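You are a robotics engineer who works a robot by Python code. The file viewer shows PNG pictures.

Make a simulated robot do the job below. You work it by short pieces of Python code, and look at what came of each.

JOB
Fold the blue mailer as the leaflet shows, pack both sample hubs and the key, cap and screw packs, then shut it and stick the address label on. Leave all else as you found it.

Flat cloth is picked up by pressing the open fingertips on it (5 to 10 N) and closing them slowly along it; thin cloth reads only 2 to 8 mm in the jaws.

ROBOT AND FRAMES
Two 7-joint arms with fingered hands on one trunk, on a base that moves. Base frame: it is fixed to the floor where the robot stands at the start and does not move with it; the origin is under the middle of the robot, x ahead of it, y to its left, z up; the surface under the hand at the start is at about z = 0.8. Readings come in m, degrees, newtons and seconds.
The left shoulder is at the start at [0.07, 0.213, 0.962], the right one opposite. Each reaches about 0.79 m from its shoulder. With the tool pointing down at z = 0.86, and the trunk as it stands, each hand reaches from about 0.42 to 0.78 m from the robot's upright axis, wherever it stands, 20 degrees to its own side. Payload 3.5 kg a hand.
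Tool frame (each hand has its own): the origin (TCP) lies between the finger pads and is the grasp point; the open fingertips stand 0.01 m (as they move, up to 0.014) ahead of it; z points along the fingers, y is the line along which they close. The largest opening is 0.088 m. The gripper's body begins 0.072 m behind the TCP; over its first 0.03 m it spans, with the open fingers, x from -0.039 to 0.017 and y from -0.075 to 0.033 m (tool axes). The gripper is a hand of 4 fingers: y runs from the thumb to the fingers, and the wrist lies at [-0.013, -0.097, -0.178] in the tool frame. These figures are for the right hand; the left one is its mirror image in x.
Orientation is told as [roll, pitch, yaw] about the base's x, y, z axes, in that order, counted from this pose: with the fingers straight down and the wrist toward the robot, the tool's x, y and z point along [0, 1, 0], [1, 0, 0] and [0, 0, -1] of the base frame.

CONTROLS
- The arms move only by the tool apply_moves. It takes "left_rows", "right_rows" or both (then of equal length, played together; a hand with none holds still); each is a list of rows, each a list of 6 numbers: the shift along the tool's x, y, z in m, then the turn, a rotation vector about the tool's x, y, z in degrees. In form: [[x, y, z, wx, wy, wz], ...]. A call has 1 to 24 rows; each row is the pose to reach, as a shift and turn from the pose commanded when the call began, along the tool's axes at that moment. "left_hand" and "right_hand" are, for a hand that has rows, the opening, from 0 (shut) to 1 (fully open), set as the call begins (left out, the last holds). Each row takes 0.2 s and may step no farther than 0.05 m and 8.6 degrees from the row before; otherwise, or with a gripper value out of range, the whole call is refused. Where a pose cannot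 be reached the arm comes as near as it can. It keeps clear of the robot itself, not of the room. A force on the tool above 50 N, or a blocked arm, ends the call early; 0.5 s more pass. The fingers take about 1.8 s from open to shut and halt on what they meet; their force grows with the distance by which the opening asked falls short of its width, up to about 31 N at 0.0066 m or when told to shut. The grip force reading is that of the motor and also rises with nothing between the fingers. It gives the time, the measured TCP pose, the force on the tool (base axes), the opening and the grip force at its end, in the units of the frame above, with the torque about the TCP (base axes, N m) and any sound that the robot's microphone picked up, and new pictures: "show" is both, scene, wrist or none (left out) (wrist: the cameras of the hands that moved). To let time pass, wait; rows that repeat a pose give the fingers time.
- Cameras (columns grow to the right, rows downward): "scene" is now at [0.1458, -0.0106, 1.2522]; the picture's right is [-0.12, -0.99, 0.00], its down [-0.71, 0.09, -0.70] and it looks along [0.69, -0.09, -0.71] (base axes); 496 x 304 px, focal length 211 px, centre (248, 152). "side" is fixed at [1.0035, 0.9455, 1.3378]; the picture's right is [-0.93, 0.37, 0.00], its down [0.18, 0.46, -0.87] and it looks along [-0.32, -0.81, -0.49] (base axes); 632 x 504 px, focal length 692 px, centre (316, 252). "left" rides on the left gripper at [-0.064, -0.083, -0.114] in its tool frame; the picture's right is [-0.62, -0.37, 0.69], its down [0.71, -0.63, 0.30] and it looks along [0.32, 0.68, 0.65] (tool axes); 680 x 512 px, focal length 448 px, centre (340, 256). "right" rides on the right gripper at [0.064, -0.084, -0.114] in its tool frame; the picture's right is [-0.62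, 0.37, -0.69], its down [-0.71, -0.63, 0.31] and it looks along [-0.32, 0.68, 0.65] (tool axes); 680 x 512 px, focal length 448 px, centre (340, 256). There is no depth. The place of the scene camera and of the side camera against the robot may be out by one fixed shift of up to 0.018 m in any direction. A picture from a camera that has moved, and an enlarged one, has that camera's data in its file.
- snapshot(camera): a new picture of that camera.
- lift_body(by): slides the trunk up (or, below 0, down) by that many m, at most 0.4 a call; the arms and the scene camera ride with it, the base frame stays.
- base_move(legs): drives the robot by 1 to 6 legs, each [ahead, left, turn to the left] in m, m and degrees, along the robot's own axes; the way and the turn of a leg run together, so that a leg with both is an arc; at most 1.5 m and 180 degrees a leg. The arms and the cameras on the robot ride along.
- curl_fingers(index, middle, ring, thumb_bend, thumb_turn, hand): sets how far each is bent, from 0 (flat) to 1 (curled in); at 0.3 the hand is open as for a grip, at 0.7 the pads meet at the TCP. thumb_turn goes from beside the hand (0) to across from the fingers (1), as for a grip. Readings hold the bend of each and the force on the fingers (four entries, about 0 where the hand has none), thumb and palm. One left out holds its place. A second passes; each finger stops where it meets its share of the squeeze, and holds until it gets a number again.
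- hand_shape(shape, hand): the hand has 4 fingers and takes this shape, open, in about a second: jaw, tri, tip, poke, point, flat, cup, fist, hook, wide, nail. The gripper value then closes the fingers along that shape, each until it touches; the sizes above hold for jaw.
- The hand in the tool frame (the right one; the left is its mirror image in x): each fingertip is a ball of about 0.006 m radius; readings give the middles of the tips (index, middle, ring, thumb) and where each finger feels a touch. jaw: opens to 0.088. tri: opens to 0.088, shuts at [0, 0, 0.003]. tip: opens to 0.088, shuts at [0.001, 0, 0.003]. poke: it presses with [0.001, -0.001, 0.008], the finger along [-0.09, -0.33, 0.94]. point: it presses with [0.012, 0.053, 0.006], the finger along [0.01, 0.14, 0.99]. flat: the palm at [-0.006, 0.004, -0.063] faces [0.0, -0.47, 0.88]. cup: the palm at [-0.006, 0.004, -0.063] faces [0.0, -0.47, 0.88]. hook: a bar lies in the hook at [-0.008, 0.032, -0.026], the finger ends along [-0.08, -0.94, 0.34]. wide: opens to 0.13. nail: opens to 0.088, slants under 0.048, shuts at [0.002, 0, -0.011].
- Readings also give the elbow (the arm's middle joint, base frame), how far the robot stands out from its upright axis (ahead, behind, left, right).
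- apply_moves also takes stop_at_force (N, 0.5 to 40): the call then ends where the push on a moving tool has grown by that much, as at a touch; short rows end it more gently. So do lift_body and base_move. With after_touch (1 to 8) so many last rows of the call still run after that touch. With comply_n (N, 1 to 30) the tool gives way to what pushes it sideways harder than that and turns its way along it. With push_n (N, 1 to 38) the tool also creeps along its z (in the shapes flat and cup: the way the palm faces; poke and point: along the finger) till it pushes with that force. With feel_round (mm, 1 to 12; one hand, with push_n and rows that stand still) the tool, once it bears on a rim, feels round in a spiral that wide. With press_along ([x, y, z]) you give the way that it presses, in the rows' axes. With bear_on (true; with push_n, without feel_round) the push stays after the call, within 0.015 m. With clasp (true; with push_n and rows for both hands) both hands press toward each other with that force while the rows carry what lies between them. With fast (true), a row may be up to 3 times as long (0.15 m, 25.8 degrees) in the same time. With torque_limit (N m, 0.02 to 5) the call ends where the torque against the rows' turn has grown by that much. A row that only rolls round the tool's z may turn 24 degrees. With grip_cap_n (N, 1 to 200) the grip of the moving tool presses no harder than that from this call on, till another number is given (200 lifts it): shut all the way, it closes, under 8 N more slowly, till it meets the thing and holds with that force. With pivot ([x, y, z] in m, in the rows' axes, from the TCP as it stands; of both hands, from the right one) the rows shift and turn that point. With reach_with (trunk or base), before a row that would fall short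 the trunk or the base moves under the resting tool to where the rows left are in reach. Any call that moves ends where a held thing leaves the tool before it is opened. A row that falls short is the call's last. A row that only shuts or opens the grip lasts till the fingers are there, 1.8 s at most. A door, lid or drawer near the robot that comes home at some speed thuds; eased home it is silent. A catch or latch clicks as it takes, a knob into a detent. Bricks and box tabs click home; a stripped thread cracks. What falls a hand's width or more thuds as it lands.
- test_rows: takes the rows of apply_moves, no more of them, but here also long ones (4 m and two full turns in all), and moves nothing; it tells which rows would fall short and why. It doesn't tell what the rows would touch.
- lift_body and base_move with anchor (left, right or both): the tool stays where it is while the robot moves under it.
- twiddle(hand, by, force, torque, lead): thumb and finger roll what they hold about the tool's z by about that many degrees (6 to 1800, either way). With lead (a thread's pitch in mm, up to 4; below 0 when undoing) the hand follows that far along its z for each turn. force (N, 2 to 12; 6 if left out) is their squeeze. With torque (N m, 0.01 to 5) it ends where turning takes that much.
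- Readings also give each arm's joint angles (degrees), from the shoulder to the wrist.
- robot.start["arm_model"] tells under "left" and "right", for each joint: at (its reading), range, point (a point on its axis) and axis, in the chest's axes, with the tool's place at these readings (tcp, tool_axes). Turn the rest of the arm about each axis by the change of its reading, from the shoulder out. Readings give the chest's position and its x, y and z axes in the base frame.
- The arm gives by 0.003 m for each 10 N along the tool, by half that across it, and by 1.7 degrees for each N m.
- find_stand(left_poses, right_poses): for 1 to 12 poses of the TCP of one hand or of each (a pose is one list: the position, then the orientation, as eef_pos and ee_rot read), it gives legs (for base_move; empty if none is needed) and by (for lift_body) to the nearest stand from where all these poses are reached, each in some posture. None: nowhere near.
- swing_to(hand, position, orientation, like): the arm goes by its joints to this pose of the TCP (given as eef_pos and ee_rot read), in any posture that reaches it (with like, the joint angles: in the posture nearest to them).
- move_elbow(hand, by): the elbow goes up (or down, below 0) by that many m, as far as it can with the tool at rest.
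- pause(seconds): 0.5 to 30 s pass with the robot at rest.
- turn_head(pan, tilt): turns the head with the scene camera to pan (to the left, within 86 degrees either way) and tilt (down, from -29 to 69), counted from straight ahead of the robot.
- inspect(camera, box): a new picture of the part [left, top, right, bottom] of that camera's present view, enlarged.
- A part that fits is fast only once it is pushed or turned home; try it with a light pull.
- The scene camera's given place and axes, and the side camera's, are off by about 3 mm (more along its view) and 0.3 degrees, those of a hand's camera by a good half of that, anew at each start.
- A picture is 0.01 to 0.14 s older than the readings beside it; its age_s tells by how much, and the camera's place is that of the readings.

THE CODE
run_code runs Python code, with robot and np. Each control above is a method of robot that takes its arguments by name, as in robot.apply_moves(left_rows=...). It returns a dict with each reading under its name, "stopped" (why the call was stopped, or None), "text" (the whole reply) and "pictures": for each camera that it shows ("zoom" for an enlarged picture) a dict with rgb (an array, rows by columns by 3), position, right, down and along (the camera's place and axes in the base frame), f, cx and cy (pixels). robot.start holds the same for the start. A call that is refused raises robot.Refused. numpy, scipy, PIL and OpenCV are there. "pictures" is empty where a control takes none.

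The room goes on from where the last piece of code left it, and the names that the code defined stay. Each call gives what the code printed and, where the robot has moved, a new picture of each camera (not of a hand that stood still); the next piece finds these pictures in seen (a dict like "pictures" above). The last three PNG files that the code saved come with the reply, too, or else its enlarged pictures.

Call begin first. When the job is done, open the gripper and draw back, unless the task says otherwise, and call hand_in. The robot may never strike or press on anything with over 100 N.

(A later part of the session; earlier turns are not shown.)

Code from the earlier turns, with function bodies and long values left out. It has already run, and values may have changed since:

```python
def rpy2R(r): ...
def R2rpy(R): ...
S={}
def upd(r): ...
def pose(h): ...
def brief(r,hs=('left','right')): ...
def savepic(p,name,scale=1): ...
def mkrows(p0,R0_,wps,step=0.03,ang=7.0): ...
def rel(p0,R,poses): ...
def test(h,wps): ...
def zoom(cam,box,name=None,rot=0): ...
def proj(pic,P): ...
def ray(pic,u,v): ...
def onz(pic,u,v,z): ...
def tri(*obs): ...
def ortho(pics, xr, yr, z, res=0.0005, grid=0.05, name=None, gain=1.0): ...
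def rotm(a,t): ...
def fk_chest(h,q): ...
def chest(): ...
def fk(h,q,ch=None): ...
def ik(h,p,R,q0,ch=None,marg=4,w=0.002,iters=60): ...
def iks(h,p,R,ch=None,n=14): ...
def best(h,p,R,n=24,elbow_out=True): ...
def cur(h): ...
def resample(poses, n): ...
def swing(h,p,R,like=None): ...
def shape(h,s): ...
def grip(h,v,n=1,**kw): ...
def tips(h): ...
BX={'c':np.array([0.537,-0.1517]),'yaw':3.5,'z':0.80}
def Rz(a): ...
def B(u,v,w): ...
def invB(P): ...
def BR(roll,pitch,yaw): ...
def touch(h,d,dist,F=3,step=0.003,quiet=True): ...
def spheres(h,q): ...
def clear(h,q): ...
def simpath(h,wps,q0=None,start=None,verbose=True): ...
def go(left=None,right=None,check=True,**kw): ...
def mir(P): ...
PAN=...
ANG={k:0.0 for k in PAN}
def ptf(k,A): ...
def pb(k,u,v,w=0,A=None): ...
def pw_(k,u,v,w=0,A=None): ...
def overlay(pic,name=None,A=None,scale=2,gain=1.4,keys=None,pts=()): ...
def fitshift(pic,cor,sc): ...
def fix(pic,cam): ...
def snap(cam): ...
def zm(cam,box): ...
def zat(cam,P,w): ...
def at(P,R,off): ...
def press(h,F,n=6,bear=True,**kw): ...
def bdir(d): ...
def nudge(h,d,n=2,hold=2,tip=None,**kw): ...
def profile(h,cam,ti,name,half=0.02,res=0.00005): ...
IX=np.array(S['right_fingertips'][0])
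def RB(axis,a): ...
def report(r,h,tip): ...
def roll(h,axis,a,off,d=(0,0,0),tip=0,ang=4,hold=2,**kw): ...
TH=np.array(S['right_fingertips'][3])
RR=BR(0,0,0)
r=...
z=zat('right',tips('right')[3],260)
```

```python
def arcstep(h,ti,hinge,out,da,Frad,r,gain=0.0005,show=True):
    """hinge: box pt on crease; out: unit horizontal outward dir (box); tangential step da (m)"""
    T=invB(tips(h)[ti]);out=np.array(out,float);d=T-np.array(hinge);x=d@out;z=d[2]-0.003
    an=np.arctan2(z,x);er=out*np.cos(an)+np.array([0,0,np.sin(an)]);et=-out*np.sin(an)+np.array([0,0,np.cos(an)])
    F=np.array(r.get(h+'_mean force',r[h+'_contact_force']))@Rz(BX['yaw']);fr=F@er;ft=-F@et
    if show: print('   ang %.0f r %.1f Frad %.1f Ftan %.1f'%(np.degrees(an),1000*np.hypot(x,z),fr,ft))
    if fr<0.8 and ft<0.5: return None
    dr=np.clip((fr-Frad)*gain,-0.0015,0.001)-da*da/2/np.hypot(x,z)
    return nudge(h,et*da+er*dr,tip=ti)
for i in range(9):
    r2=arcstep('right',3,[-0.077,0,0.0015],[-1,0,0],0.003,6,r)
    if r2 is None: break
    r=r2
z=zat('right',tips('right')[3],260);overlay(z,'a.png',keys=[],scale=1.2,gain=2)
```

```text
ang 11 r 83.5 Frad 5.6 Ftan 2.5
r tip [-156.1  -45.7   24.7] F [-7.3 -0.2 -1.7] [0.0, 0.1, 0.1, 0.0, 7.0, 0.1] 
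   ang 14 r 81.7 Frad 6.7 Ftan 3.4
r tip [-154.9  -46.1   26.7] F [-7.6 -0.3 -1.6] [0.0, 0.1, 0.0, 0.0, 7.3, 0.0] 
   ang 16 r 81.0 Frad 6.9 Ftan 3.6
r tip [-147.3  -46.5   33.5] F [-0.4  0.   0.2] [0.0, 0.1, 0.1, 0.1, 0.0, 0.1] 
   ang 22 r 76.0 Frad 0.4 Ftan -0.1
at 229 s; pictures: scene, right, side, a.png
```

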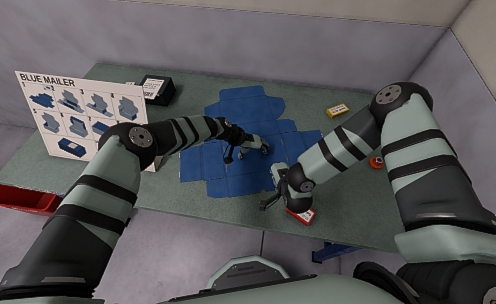

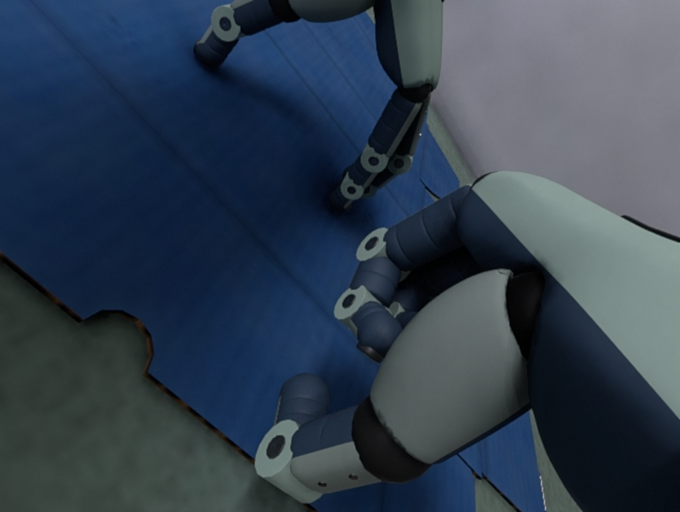

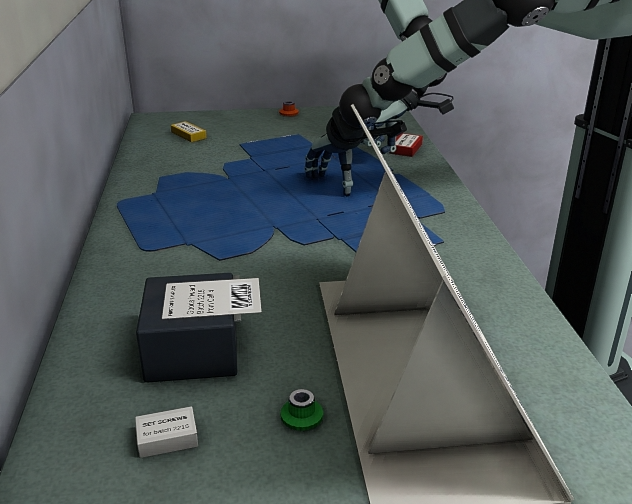

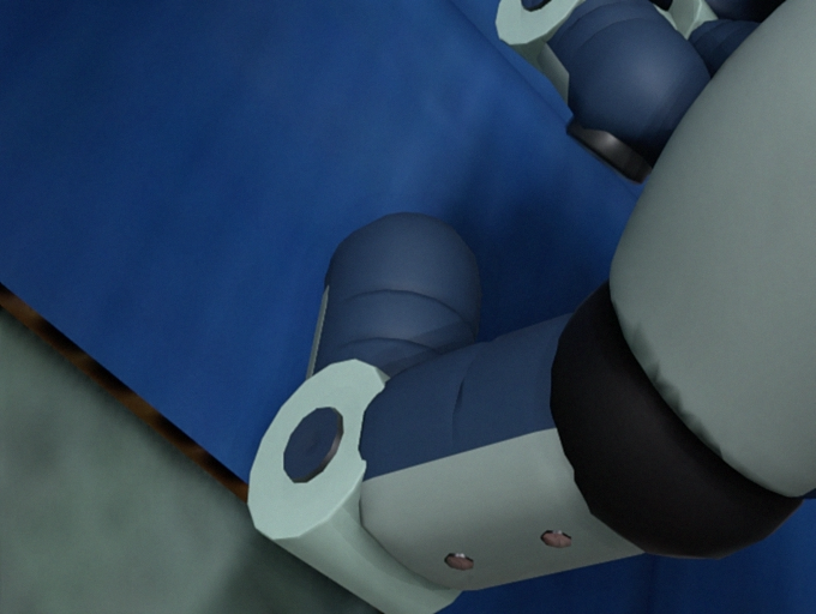

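```python
press('left',33,n=6)
RR=BR(0,-3,0)
go(right=[at(B(-0.168,-0.03,0.035),RR,TH),at(B(-0.168,-0.03,0.011),RR,TH)],meas=True,quiet=True)
z=zat('right',tips('right')[3],400);overlay(z,'a.png',scale=1.2,gain=2)
touch('right',[0,0,-1],0.010,F=1.8,step=0.001)
nudge('right',[0,0,-0.0015],tip=3)
r=nudge('right',[0.006,0,0],n=3,tip=3)
for i in range(9):
    r=nudge('right',[0.002,0,0],tip=3)
    if abs(r['right_mean force'][0])>8: break
r=roll('right',[0,1,0],-9,TH,d=(0,0,0.002),tip=3)
print(S['left_contact_force'],S['left_finger forces'])
```

```text
t 232.7 stopped: None
  left [0.5362, -0.1457, 0.8112] [0.8, -1.4, -81.4] F [-1.4, 2.8, 32.2] gap 0.0751 ff [0.1, 20.7, 0.0, 0.0, 12.0, 0.0] q [84.5, -4.2, 40.3, 52.6, 2.6, -26.5, -88.0]
   left joints allow a turn about the tool's z of: [20.0, -100.0] | stops so far: 1
r tip [-167.3  -32.9    6.4] F [-0.4  0.3  1.7] [0.1, 0.1, 0.1, 0.0, 2.0, 0.0] 
r tip [-161.8  -32.5    6.9] F [-0.1  0.4  1.6] [0.1, 0.0, 0.0, 0.0, 1.6, 0.0] 
r tip [-161.   -32.2    6.3] F [-0.4  0.   1.7] [0.0, 0.1, 0.1, 0.0, 1.1, 0.0] 
r tip [-158.6  -31.4    7.5] F [-1.8  0.   4.8] [0.1, 0.1, 0.0, 0.1, 4.5, 0.1] 
r tip [-158.5  -30.6    6.1] F [-2.9 -0.3  5.4] [0.0, 0.0, 0.0, 0.0, 6.4, 0.0] 
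r tip [-157.3  -30.5    7.5] F [-4.6 -0.5  3.2] [0.1, 0.0, 0.1, 0.1, 6.5, 0.1] 
r tip [-157.8  -31.8    7.9] F [-7.  -0.1  6.2] [0.0, 0.0, 0.0, 0.1, 10.7, 0.1] 
r tip [-157.4  -32.1    7.3] F [-8.6  0.2  6.8] [0.0, 0.0, 0.0, 0.1, 12.3, 0.1] 
r tip [-158.2  -30.9    6.5] F [-9.  -0.8  3.3] [0.0, 0.1, 0.1, 0.0, 13.0, 0.0] 
[-1.1, 4.7, 31.8] [0.1, 21.5, 0.0, 0.0, 10.9, 0.0]
at 249 s; pictures: scene, right, side, a.png
```

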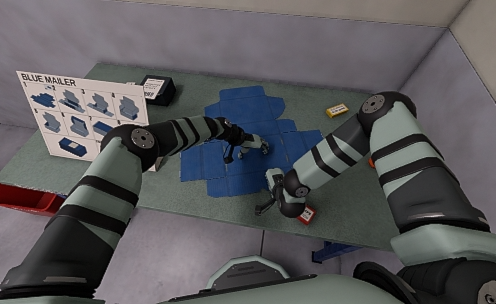

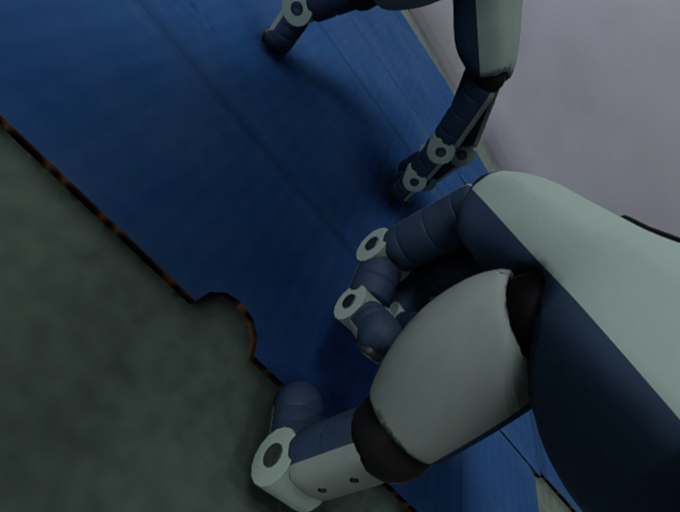

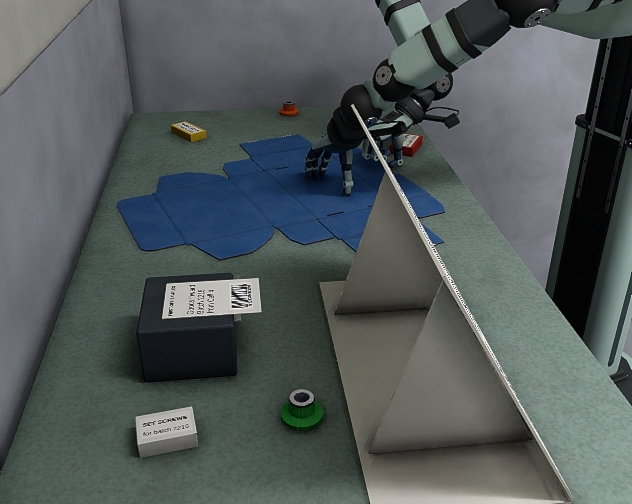

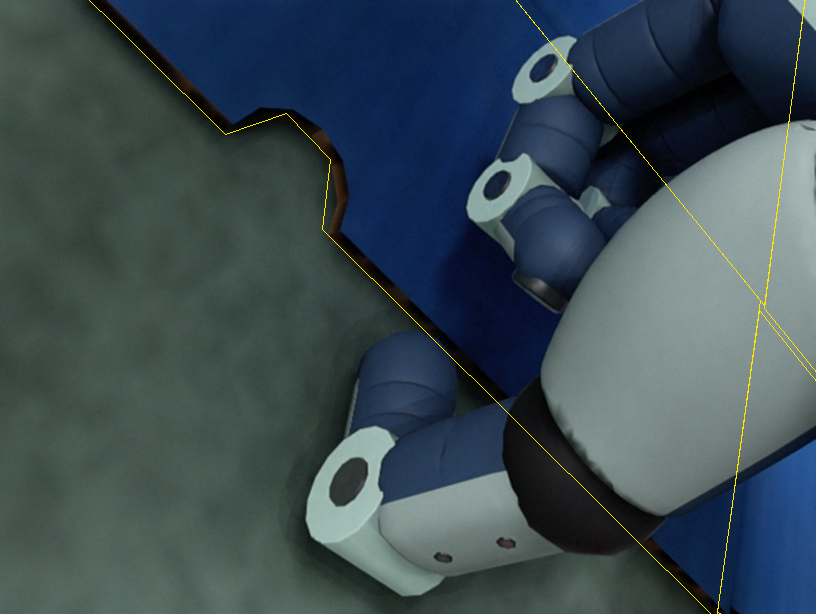

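```python
for i in range(3): r=nudge('right',[0.0008,0,0.0015],tip=3)
for i in range(18):
    r2=arcstep('right',3,[-0.077,0,0.0015],[-1,0,0],0.003,11,r,gain=0.0004)
    if r2 is None: break
    r=r2
z=zat('right',tips('right')[3],260);overlay(z,'a.png',keys=[],scale=1.2,gain=2)
```

```text
r tip [-157.2  -32.3    6. ] F [-10.6  -0.6   2. ] [0.0, 0.0, 0.0, 0.1, 12.0, 0.1] 
r tip [-158.   -31.1    5.7] F [-10.   -0.3   0.2] [0.1, 0.0, 0.0, 0.0, 10.6, 0.0] 
r tip [-157.1  -32.4    7.4] F [-10.3  -0.4  -0.6] [0.1, 0.0, 0.1, 0.0, 10.9, 0.0] 
   ang 2 r 80.2 Frad 10.2 Ftan 1.0
r tip [-158.5  -32.5   11.6] F [-10.7   0.4  -0.9] [0.1, 0.0, 0.1, 0.0, 11.4, 0.0] 
   ang 5 r 81.8 Frad 10.5 Ftan 1.9
r tip [-156.8  -31.    14.1] F [-12.   -0.5  -0.3] [0.0, 0.0, 0.1, 0.1, 12.0, 0.1] 
   ang 7 r 80.4 Frad 11.9 Ftan 1.7
r tip [-155.7  -31.9   16.6] F [-11.2  -0.6  -0.6] [0.0, 0.1, 0.1, 0.0, 11.7, 0.0] 
   ang 9 r 79.6 Frad 11.0 Ftan 2.3
r tip [-155.8  -32.9   19.8] F [-9.5 -0.8 -1. ] [0.0, 0.0, 0.0, 0.0, 9.4, 0.0] 
   ang 11 r 80.3 Frad 9.1 Ftan 2.8
r tip [-154.7  -31.1   22.5] F [-11.6  -0.4  -0.5] [0.0, 0.1, 0.0, 0.1, 11.4, 0.0] 
   ang 13 r 79.8 Frad 11.2 Ftan 3.1
r tip [-155.3  -31.6   25.1] F [-11.6  -0.8  -0.8] [0.0, 0.0, 0.0, 0.1, 10.8, 0.0] 
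   ang 15 r 81.0 Frad 11.0 Ftan 3.8
r tip [-153.9  -32.4   28.1] F [-11.3  -0.4  -0.4] [0.0, 0.0, 0.0, 0.1, 11.2, 0.0] 
   ang 17 r 80.5 Frad 10.7 Ftan 3.6
r tip [-152.9  -31.6   31.1] F [-12.4  -0.4   0.2] [0.1, 0.0, 0.0, 0.1, 11.9, 0.1] 
   ang 19 r 80.4 Frad 11.8 Ftan 3.9
r tip [-151.4  -32.5   34.3] F [-12.5   0.2   0.5] [0.1, 0.1, 0.0, 0.0, 11.6, 0.1] 
   ang 22 r 80.2 Frad 11.8 Ftan 4.2
r tip [-151.   -32.1   37.2] F [-12.3  -0.5   0.7] [0.0, 0.0, 0.0, 0.0, 11.2, 0.0] 
   ang 24 r 80.9 Frad 11.5 Ftan 4.3
r tip [-147.5  -32.5   40.8] F [-11.6  -0.5   1.2] [0.1, 0.0, 0.0, 0.0, 11.0, 0.0] 
   ang 27 r 79.3 Frad 10.9 Ftan 4.2
r tip [-147.3  -32.7   43.2] F [-11.8  -0.6   2.2] [0.0, 0.1, 0.0, 0.0, 11.8, 0.1] 
   ang 29 r 80.3 Frad 11.4 Ftan 3.8
r tip [-145.1  -32.3   46.1] F [-11.9  -0.1   2.2] [0.0, 0.0, 0.0, 0.1, 11.8, 0.0] 
   ang 31 r 79.8 Frad 11.3 Ftan 4.4
r tip [-143.8  -31.8   48.8] F [-11.2  -0.2   3.2] [0.1, 0.0, 0.0, 0.0, 11.3, 0.1] 
   ang 34 r 80.2 Frad 11.1 Ftan 3.6
r tip [-143.5  -31.6   51.4] F [-11.9  -0.1   3.8] [0.1, 0.1, 0.1, 0.0, 11.0, 0.0] 
   ang 35 r 81.4 Frad 11.9 Ftan 3.7
r tip [-141.3  -31.3   55.6] F [-10.7  -0.4   3.9] [0.0, 0.0, 0.1, 0.0, 11.0, 0.0] 
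   ang 38 r 82.2 Frad 10.8 Ftan 3.6
r tip [-138.   -31.8   57.8] F [-10.1  -0.8   4. ] [0.0, 0.0, 0.0, 0.1, 10.8, 0.0] 
   ang 41 r 81.0 Frad 10.3 Ftan 3.6
r tip [-135.7  -32.7   61.1] F [-11.   -0.3   5.8] [0.1, 0.1, 0.0, 0.0, 11.7, 0.0]
at 275 s; pictures: scene, right, side, a.png
```

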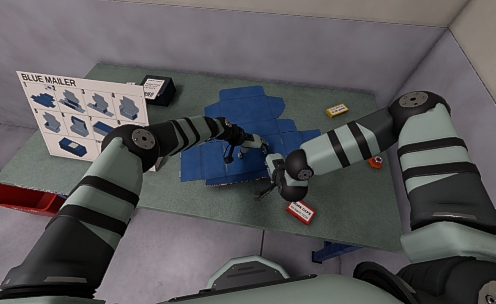

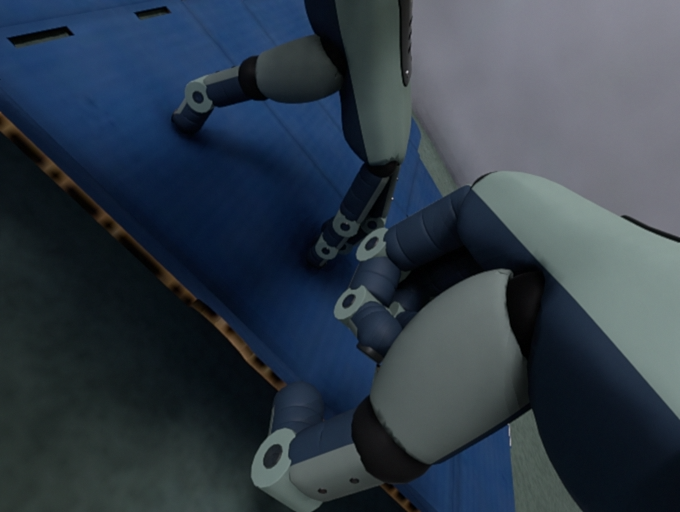

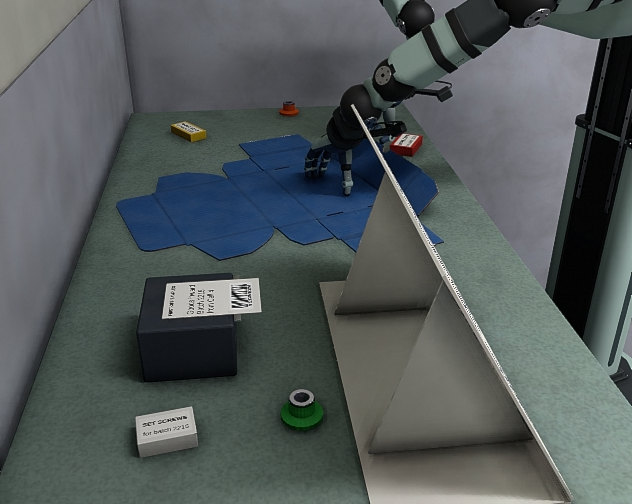

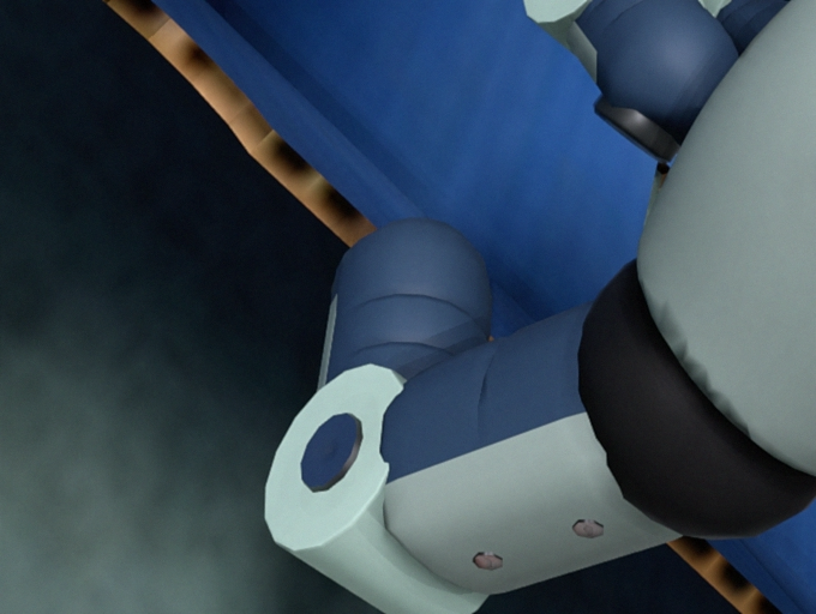

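```python
for i in range(4):
    r2=arcstep('right',3,[-0.077,0,0.0015],[-1,0,0],0.004,10,r,gain=0.0004)
    if r2 is None: break
    r=r2
def angfit(pic,k,uv,pt,sc=1,w=1.5):
    best=min((np.linalg.norm(proj(pic,pw_(pt[0],pt[1],pt[2],w,{k:a}))*sc-uv),a) for a in np.arange(-10,200,0.5));return best
ANG['F']=53
overlay(zat('side',B(-0.12,0.1,0.03),200),'a.png',scale=1.5,keys=['F','FeL','base'])
r=nudge('right',[-0.022,0,0.0],n=6,tip=3)
r=nudge('right',[-0.02,0,0.0],n=2,tip=3)
ANG['F']=33
overlay(zat('side',B(-0.12,0.1,0.03),200),'b.png',scale=1.5,keys=['F','FeL','base'])
overlay(zm('scene',[165,110,345,220]),'c.png',scale=2.4)
```

```text
ang 44 r 81.6 Frad 12.0 Ftan 3.4
r tip [-133.5  -33.1   64.7] F [-9.1  0.1  5.8] [0.0, 0.1, 0.0, 0.1, 10.9, 0.1] 
   ang 47 r 82.6 Frad 10.4 Ftan 2.7
r tip [-129.6  -31.2   66.8] F [-8.9 -0.   5.8] [0.0, 0.0, 0.0, 0.1, 10.9, 0.0] 
   ang 50 r 81.5 Frad 10.2 Ftan 3.0
r tip [-125.2  -32.5   69.4] F [-7.2 -0.2  4.8] [0.0, 0.0, 0.0, 0.0, 7.8, 0.0] 
   ang 53 r 80.9 Frad 8.1 Ftan 2.9
r tip [-121.4  -31.7   72.8] F [-7.2 -0.4  6.5] [0.0, 0.0, 0.0, 0.1, 9.0, 0.0] 
r tip [-137.4  -32.3   72. ] F [ 0.1 -0.  -0.6] [0.0, 0.0, 0.0, 0.0, 0.1, 0.1] 
r tip [-156.5  -33.6   71.1] F [-0.2 -1.   0.1] [0.1, 0.0, 0.0, 0.0, 0.1, 0.0]
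at 288 s; pictures: scene, right, side, a.png, b.png, c.png
```

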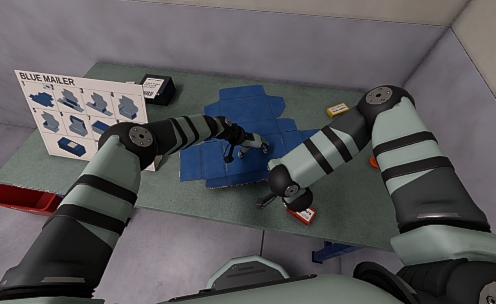

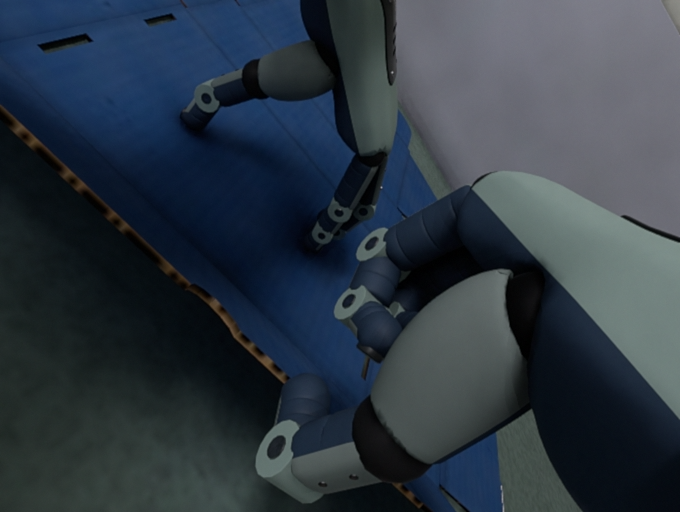

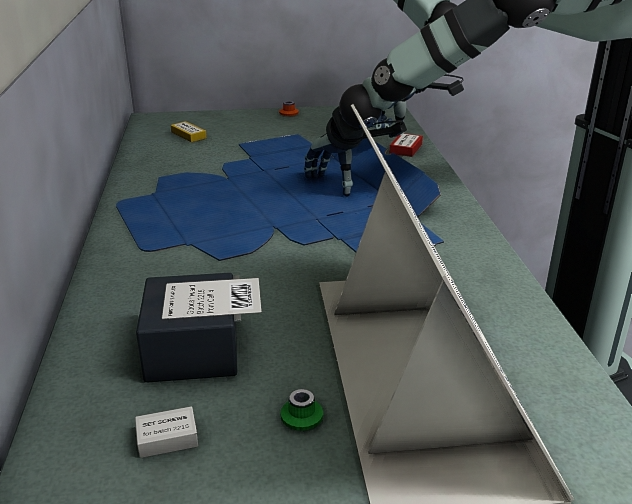

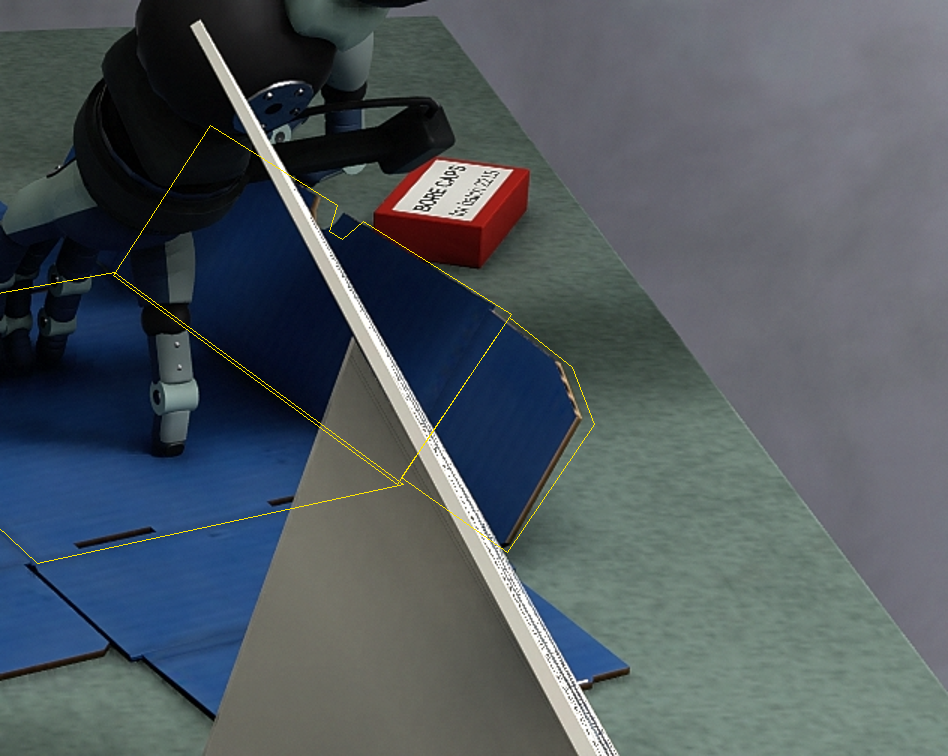

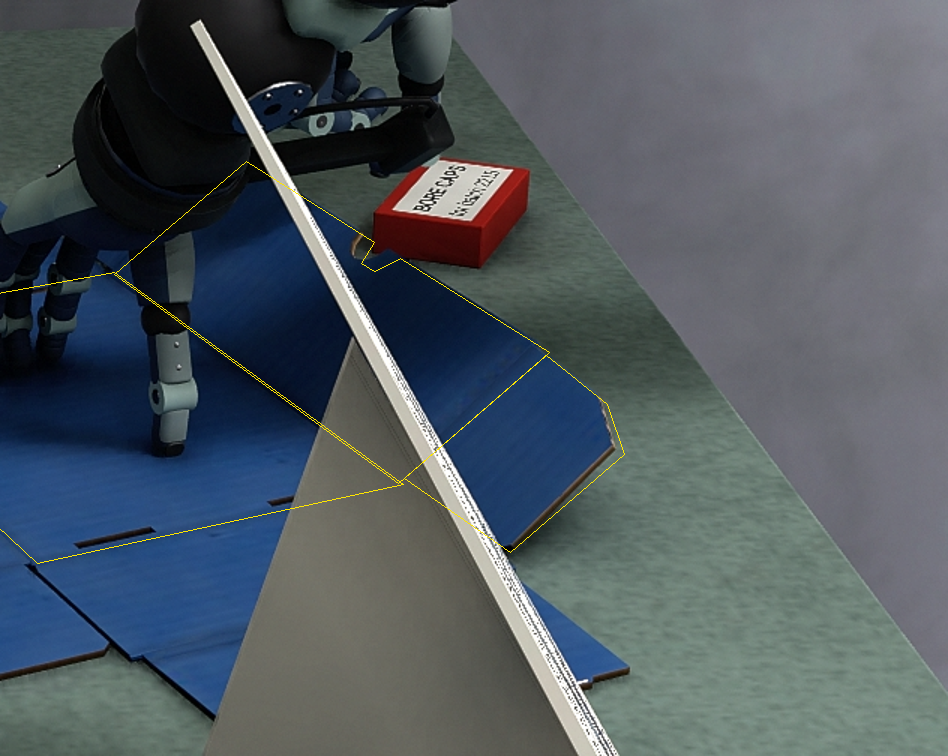

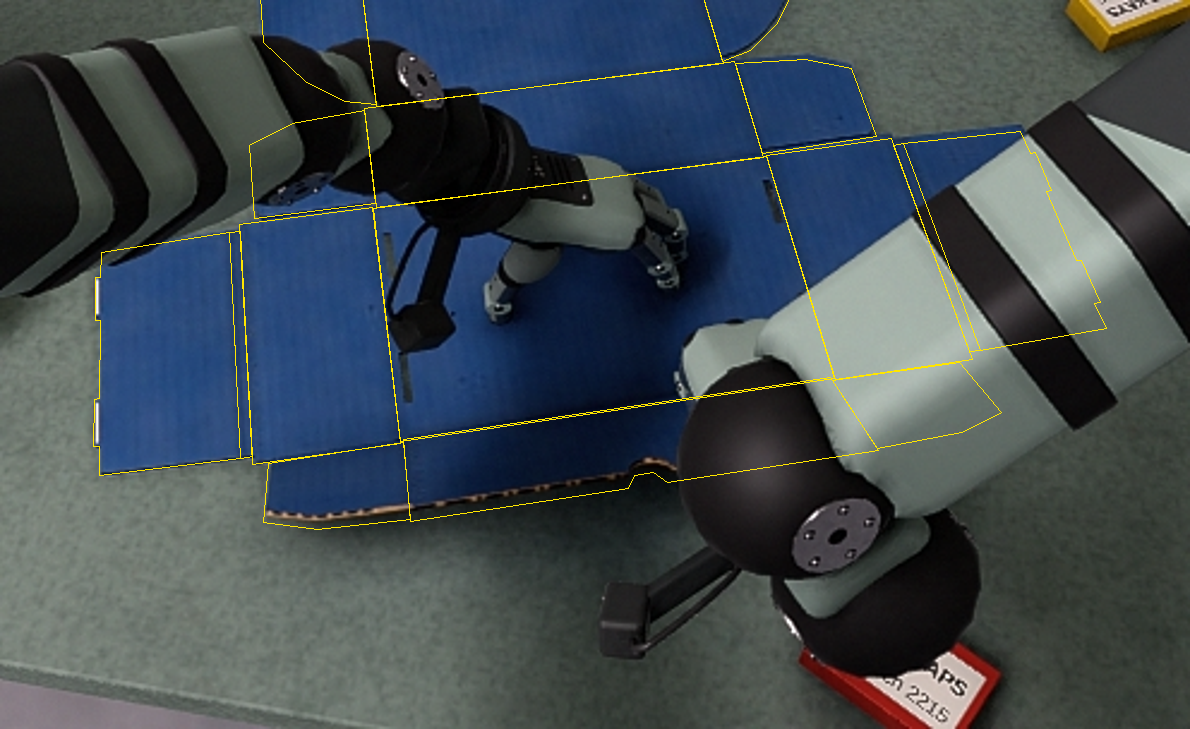

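```python
BX['c']=BX['c']+[0.002,0.0];BX['yaw']=4.45;ANG['F']=36
press('left',16,n=5)
def sweep(h,k,uv,angs,Rf,off,rad=6.5,side=-1,tip=0,da=4,pk=None,**kw):
    a_prev=None
    for a in angs:
        aa=[a] if a_prev is None else list(np.linspace(a_prev,a,int(np.ceil(abs(a-a_prev)/da))+1)[1:])
        w=[at(pw_(pk or k,uv[0],uv[1],side*(1.5+rad),{k:x}),Rf(x) if callable(Rf) else Rf,off) for x in aa]
        r=go(**{h:w},hold=2,quiet=True,step=0.012,**kw);print(a,end=' ');report(r,h,tip);a_prev=a
        if r['stopped']: break
    return r
RR=BR(0,-10,10)
go(right=[at(B(-0.17,-0.075,0.06),RR,TH),at(B(-0.165,-0.075,0.025),RR,TH)],meas=True,quiet=True)
r=sweep('right','F',(-143,-75),[30,45,60,75,90,100,112],RR,TH,tip=3)
ANG['F']=112
overlay(zat('side',B(-0.12,0.1,0.03),200),'a.png',scale=1.5,keys=['F','FeL','base'])
r=sweep('right','F',(-143,-75),[112,95,78],RR,TH,tip=3)
ANG['F']=90
overlay(zat('side',B(-0.12,0.1,0.03),200),'b.png',scale=1.5,keys=['F','FeL','base'])
overlay(zm('scene',[165,110,345,220]),'c.png',scale=2.4)
```

```text
t 291.5 stopped: None
  left [0.5353, -0.1449, 0.8117] [0.5, -1.3, -81.1] F [2.0, 1.0, 16.1] gap 0.0757 ff [0.0, 14.0, 0.0, 0.0, 2.3, 0.1] q [85.9, -3.3, 40.5, 55.5, 2.7, -25.2, -87.3]
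   left joints allow a turn about the tool's z of: [20.0, -90.0] | stops so far: 1
30 r tip [-140.4  -75.3   26.9] F [ 0.1 -0.2  0. ] [0.0, 0.0, 0.0, 0.1, 0.1, 0.0] 
45 r tip [-132.3  -74.1   41.4] F [-0.9 -0.2 -0.4] [0.0, 0.1, 0.0, 0.0, 1.3, 0.0] 
60 r tip [-120.4  -73.9   54.6] F [-2.  -0.3 -2. ] [0.0, 0.1, 0.1, 0.0, 2.7, 0.1] 
75 r tip [-105.2  -72.2   64.2] F [-2.7  0.1 -1.8] [0.1, 0.0, 0.0, 0.0, 3.5, 0.0] 
90 r tip [-90.3 -73.1  68.2] F [-3.7  0.3 -1.6] [0.0, 0.0, 0.0, 0.0, 3.6, 0.0] 
100 r tip [-79.4 -73.4  68.9] F [-4.  -0.4 -0.2] [0.0, 0.0, 0.0, 0.0, 3.6, 0.0] 
112 r tip [-63.9 -74.4  66.2] F [-3.9 -0.1  0.1] [0.1, 0.0, 0.0, 0.0, 3.6, 0.1] 
112 r tip [-63.6 -74.3  66.2] F [-3.3 -0.2 -0.2] [0.0, 0.0, 0.0, 0.0, 3.0, 0.0] 
95 r tip [-82.8 -72.7  67.9] F [-1.4  0.3 -0.2] [0.0, 0.0, 0.0, 0.0, 1.0, 0.0] 
78 r tip [-100.2  -74.3   65.8] F [-0.1  0.1  0.3] [0.0, 0.1, 0.1, 0.0, 0.1, 0.0]
at 313 s; pictures: scene, right, side, a.png, b.png, c.png
```

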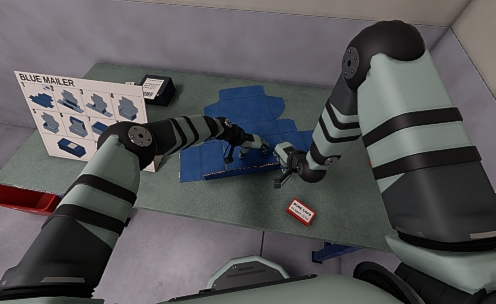

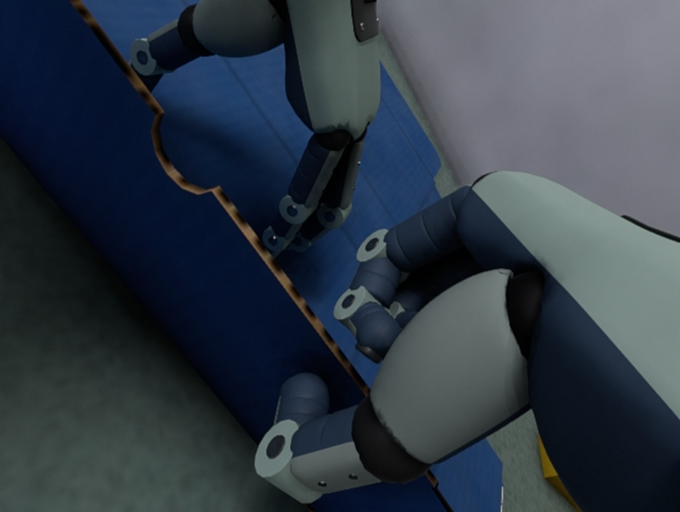

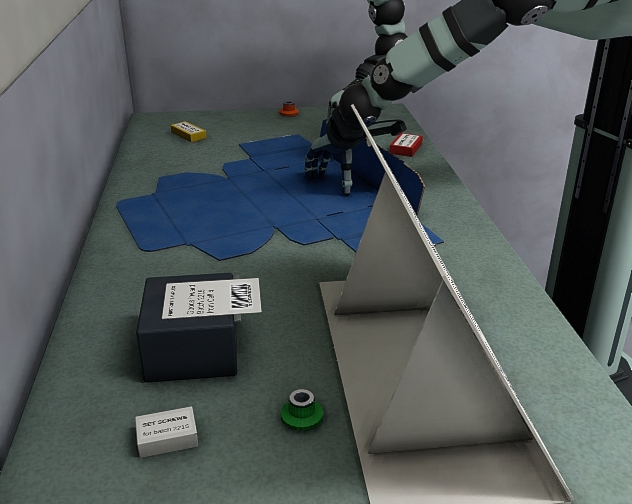

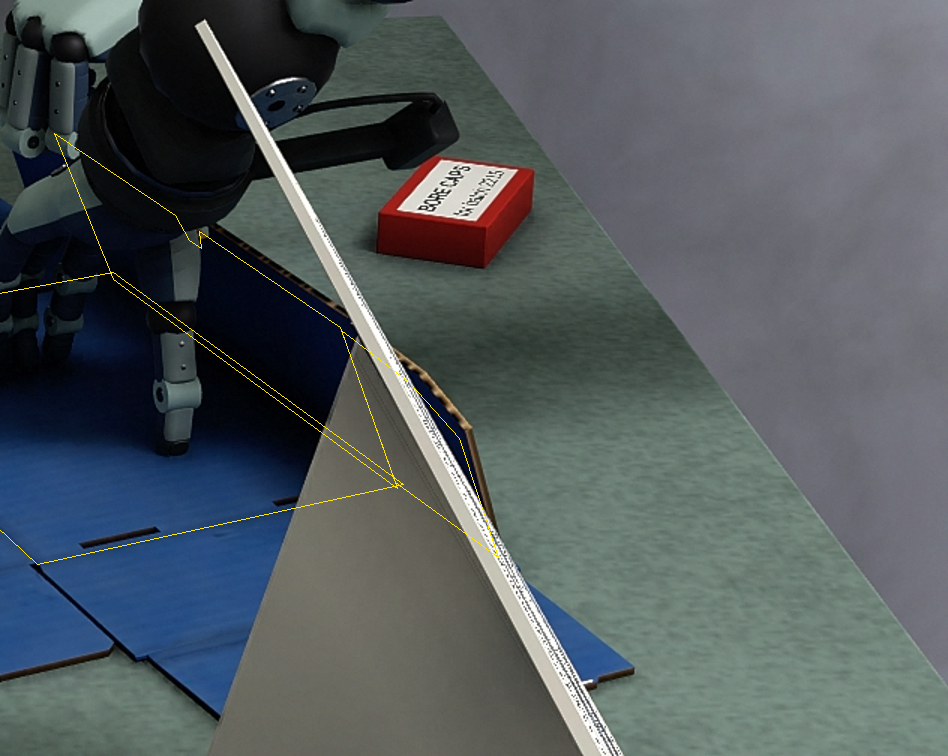

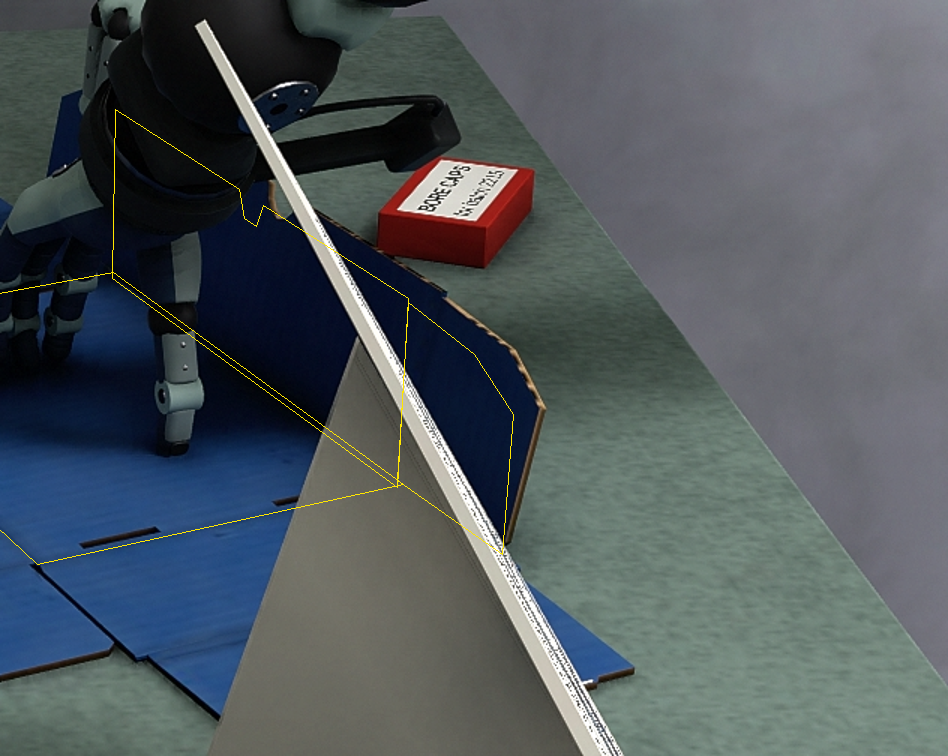

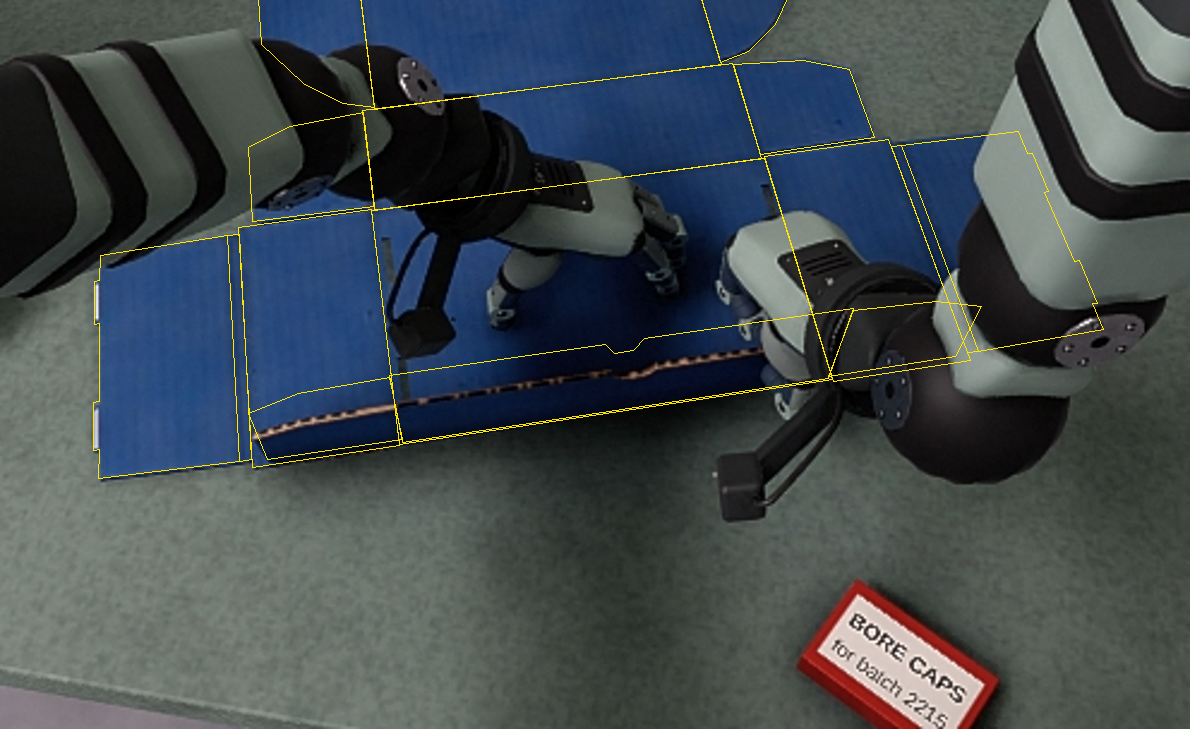

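```python
def ptf(k,A):
    par,hg,_=PAN[k]
    if par is None: return np.eye(3),np.zeros(3)
    Rp,tp=ptf(par,A);o=np.r_[hg[0],1.5]/1000;Rk=rotm(np.r_[hg[1],0],np.radians(A.get(k,0)))
    return Rp@Rk,Rp@(o-Rk@o)+tp
r=sweep('right','F',(-143,-75),[80,110,120,127],RR,TH,tip=3)
ANG['F']=124
overlay(zat('side',B(-0.12,0.1,0.03),200),'a.png',scale=1.5,keys=['F','FeL','base'])
r=sweep('right','F',(-143,-75),[127,100,80],RR,TH,tip=3)
ANG['F']=90
overlay(zat('side',B(-0.12,0.1,0.03),200),'b.png',scale=1.5,keys=['F','FeL','base'])
overlay(zm('scene',[165,110,345,220]),'c.png',scale=2.4)
```

```text
80 r tip [-99.  -73.5  67.3] F [-0.3  0.1  0.2] [0.0, 0.0, 0.1, 0.0, 0.0, 0.0] 
110 r tip [-66.8 -73.3  67.8] F [-2.6 -0.3  0.2] [0.1, 0.0, 0.0, 0.1, 2.2, 0.0] 
120 r tip [-58.5 -75.2  66.3] F [-3.2 -0.5  0.6] [0.0, 0.0, 0.0, 0.0, 3.0, 0.0] 
127 r tip [-49.5 -73.8  61.5] F [-2.6 -1.1  1.2] [0.0, 0.1, 0.1, 0.0, 2.8, 0.0] 
127 r tip [-49.8 -74.8  61.2] F [-2.6 -0.3  1.3] [0.0, 0.0, 0.0, 0.0, 3.1, 0.0] 
100 r tip [-78.2 -74.9  70.7] F [-1.   0.3  0.2] [0.1, 0.0, 0.0, 0.0, 0.4, 0.0] 
80 r tip [-98.4 -74.8  66.2] F [-0.1  0.2 -0.2] [0.0, 0.0, 0.0, 0.1, 0.0, 0.0]
at 328 s; pictures: scene, side, a.png, b.png, c.png
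```

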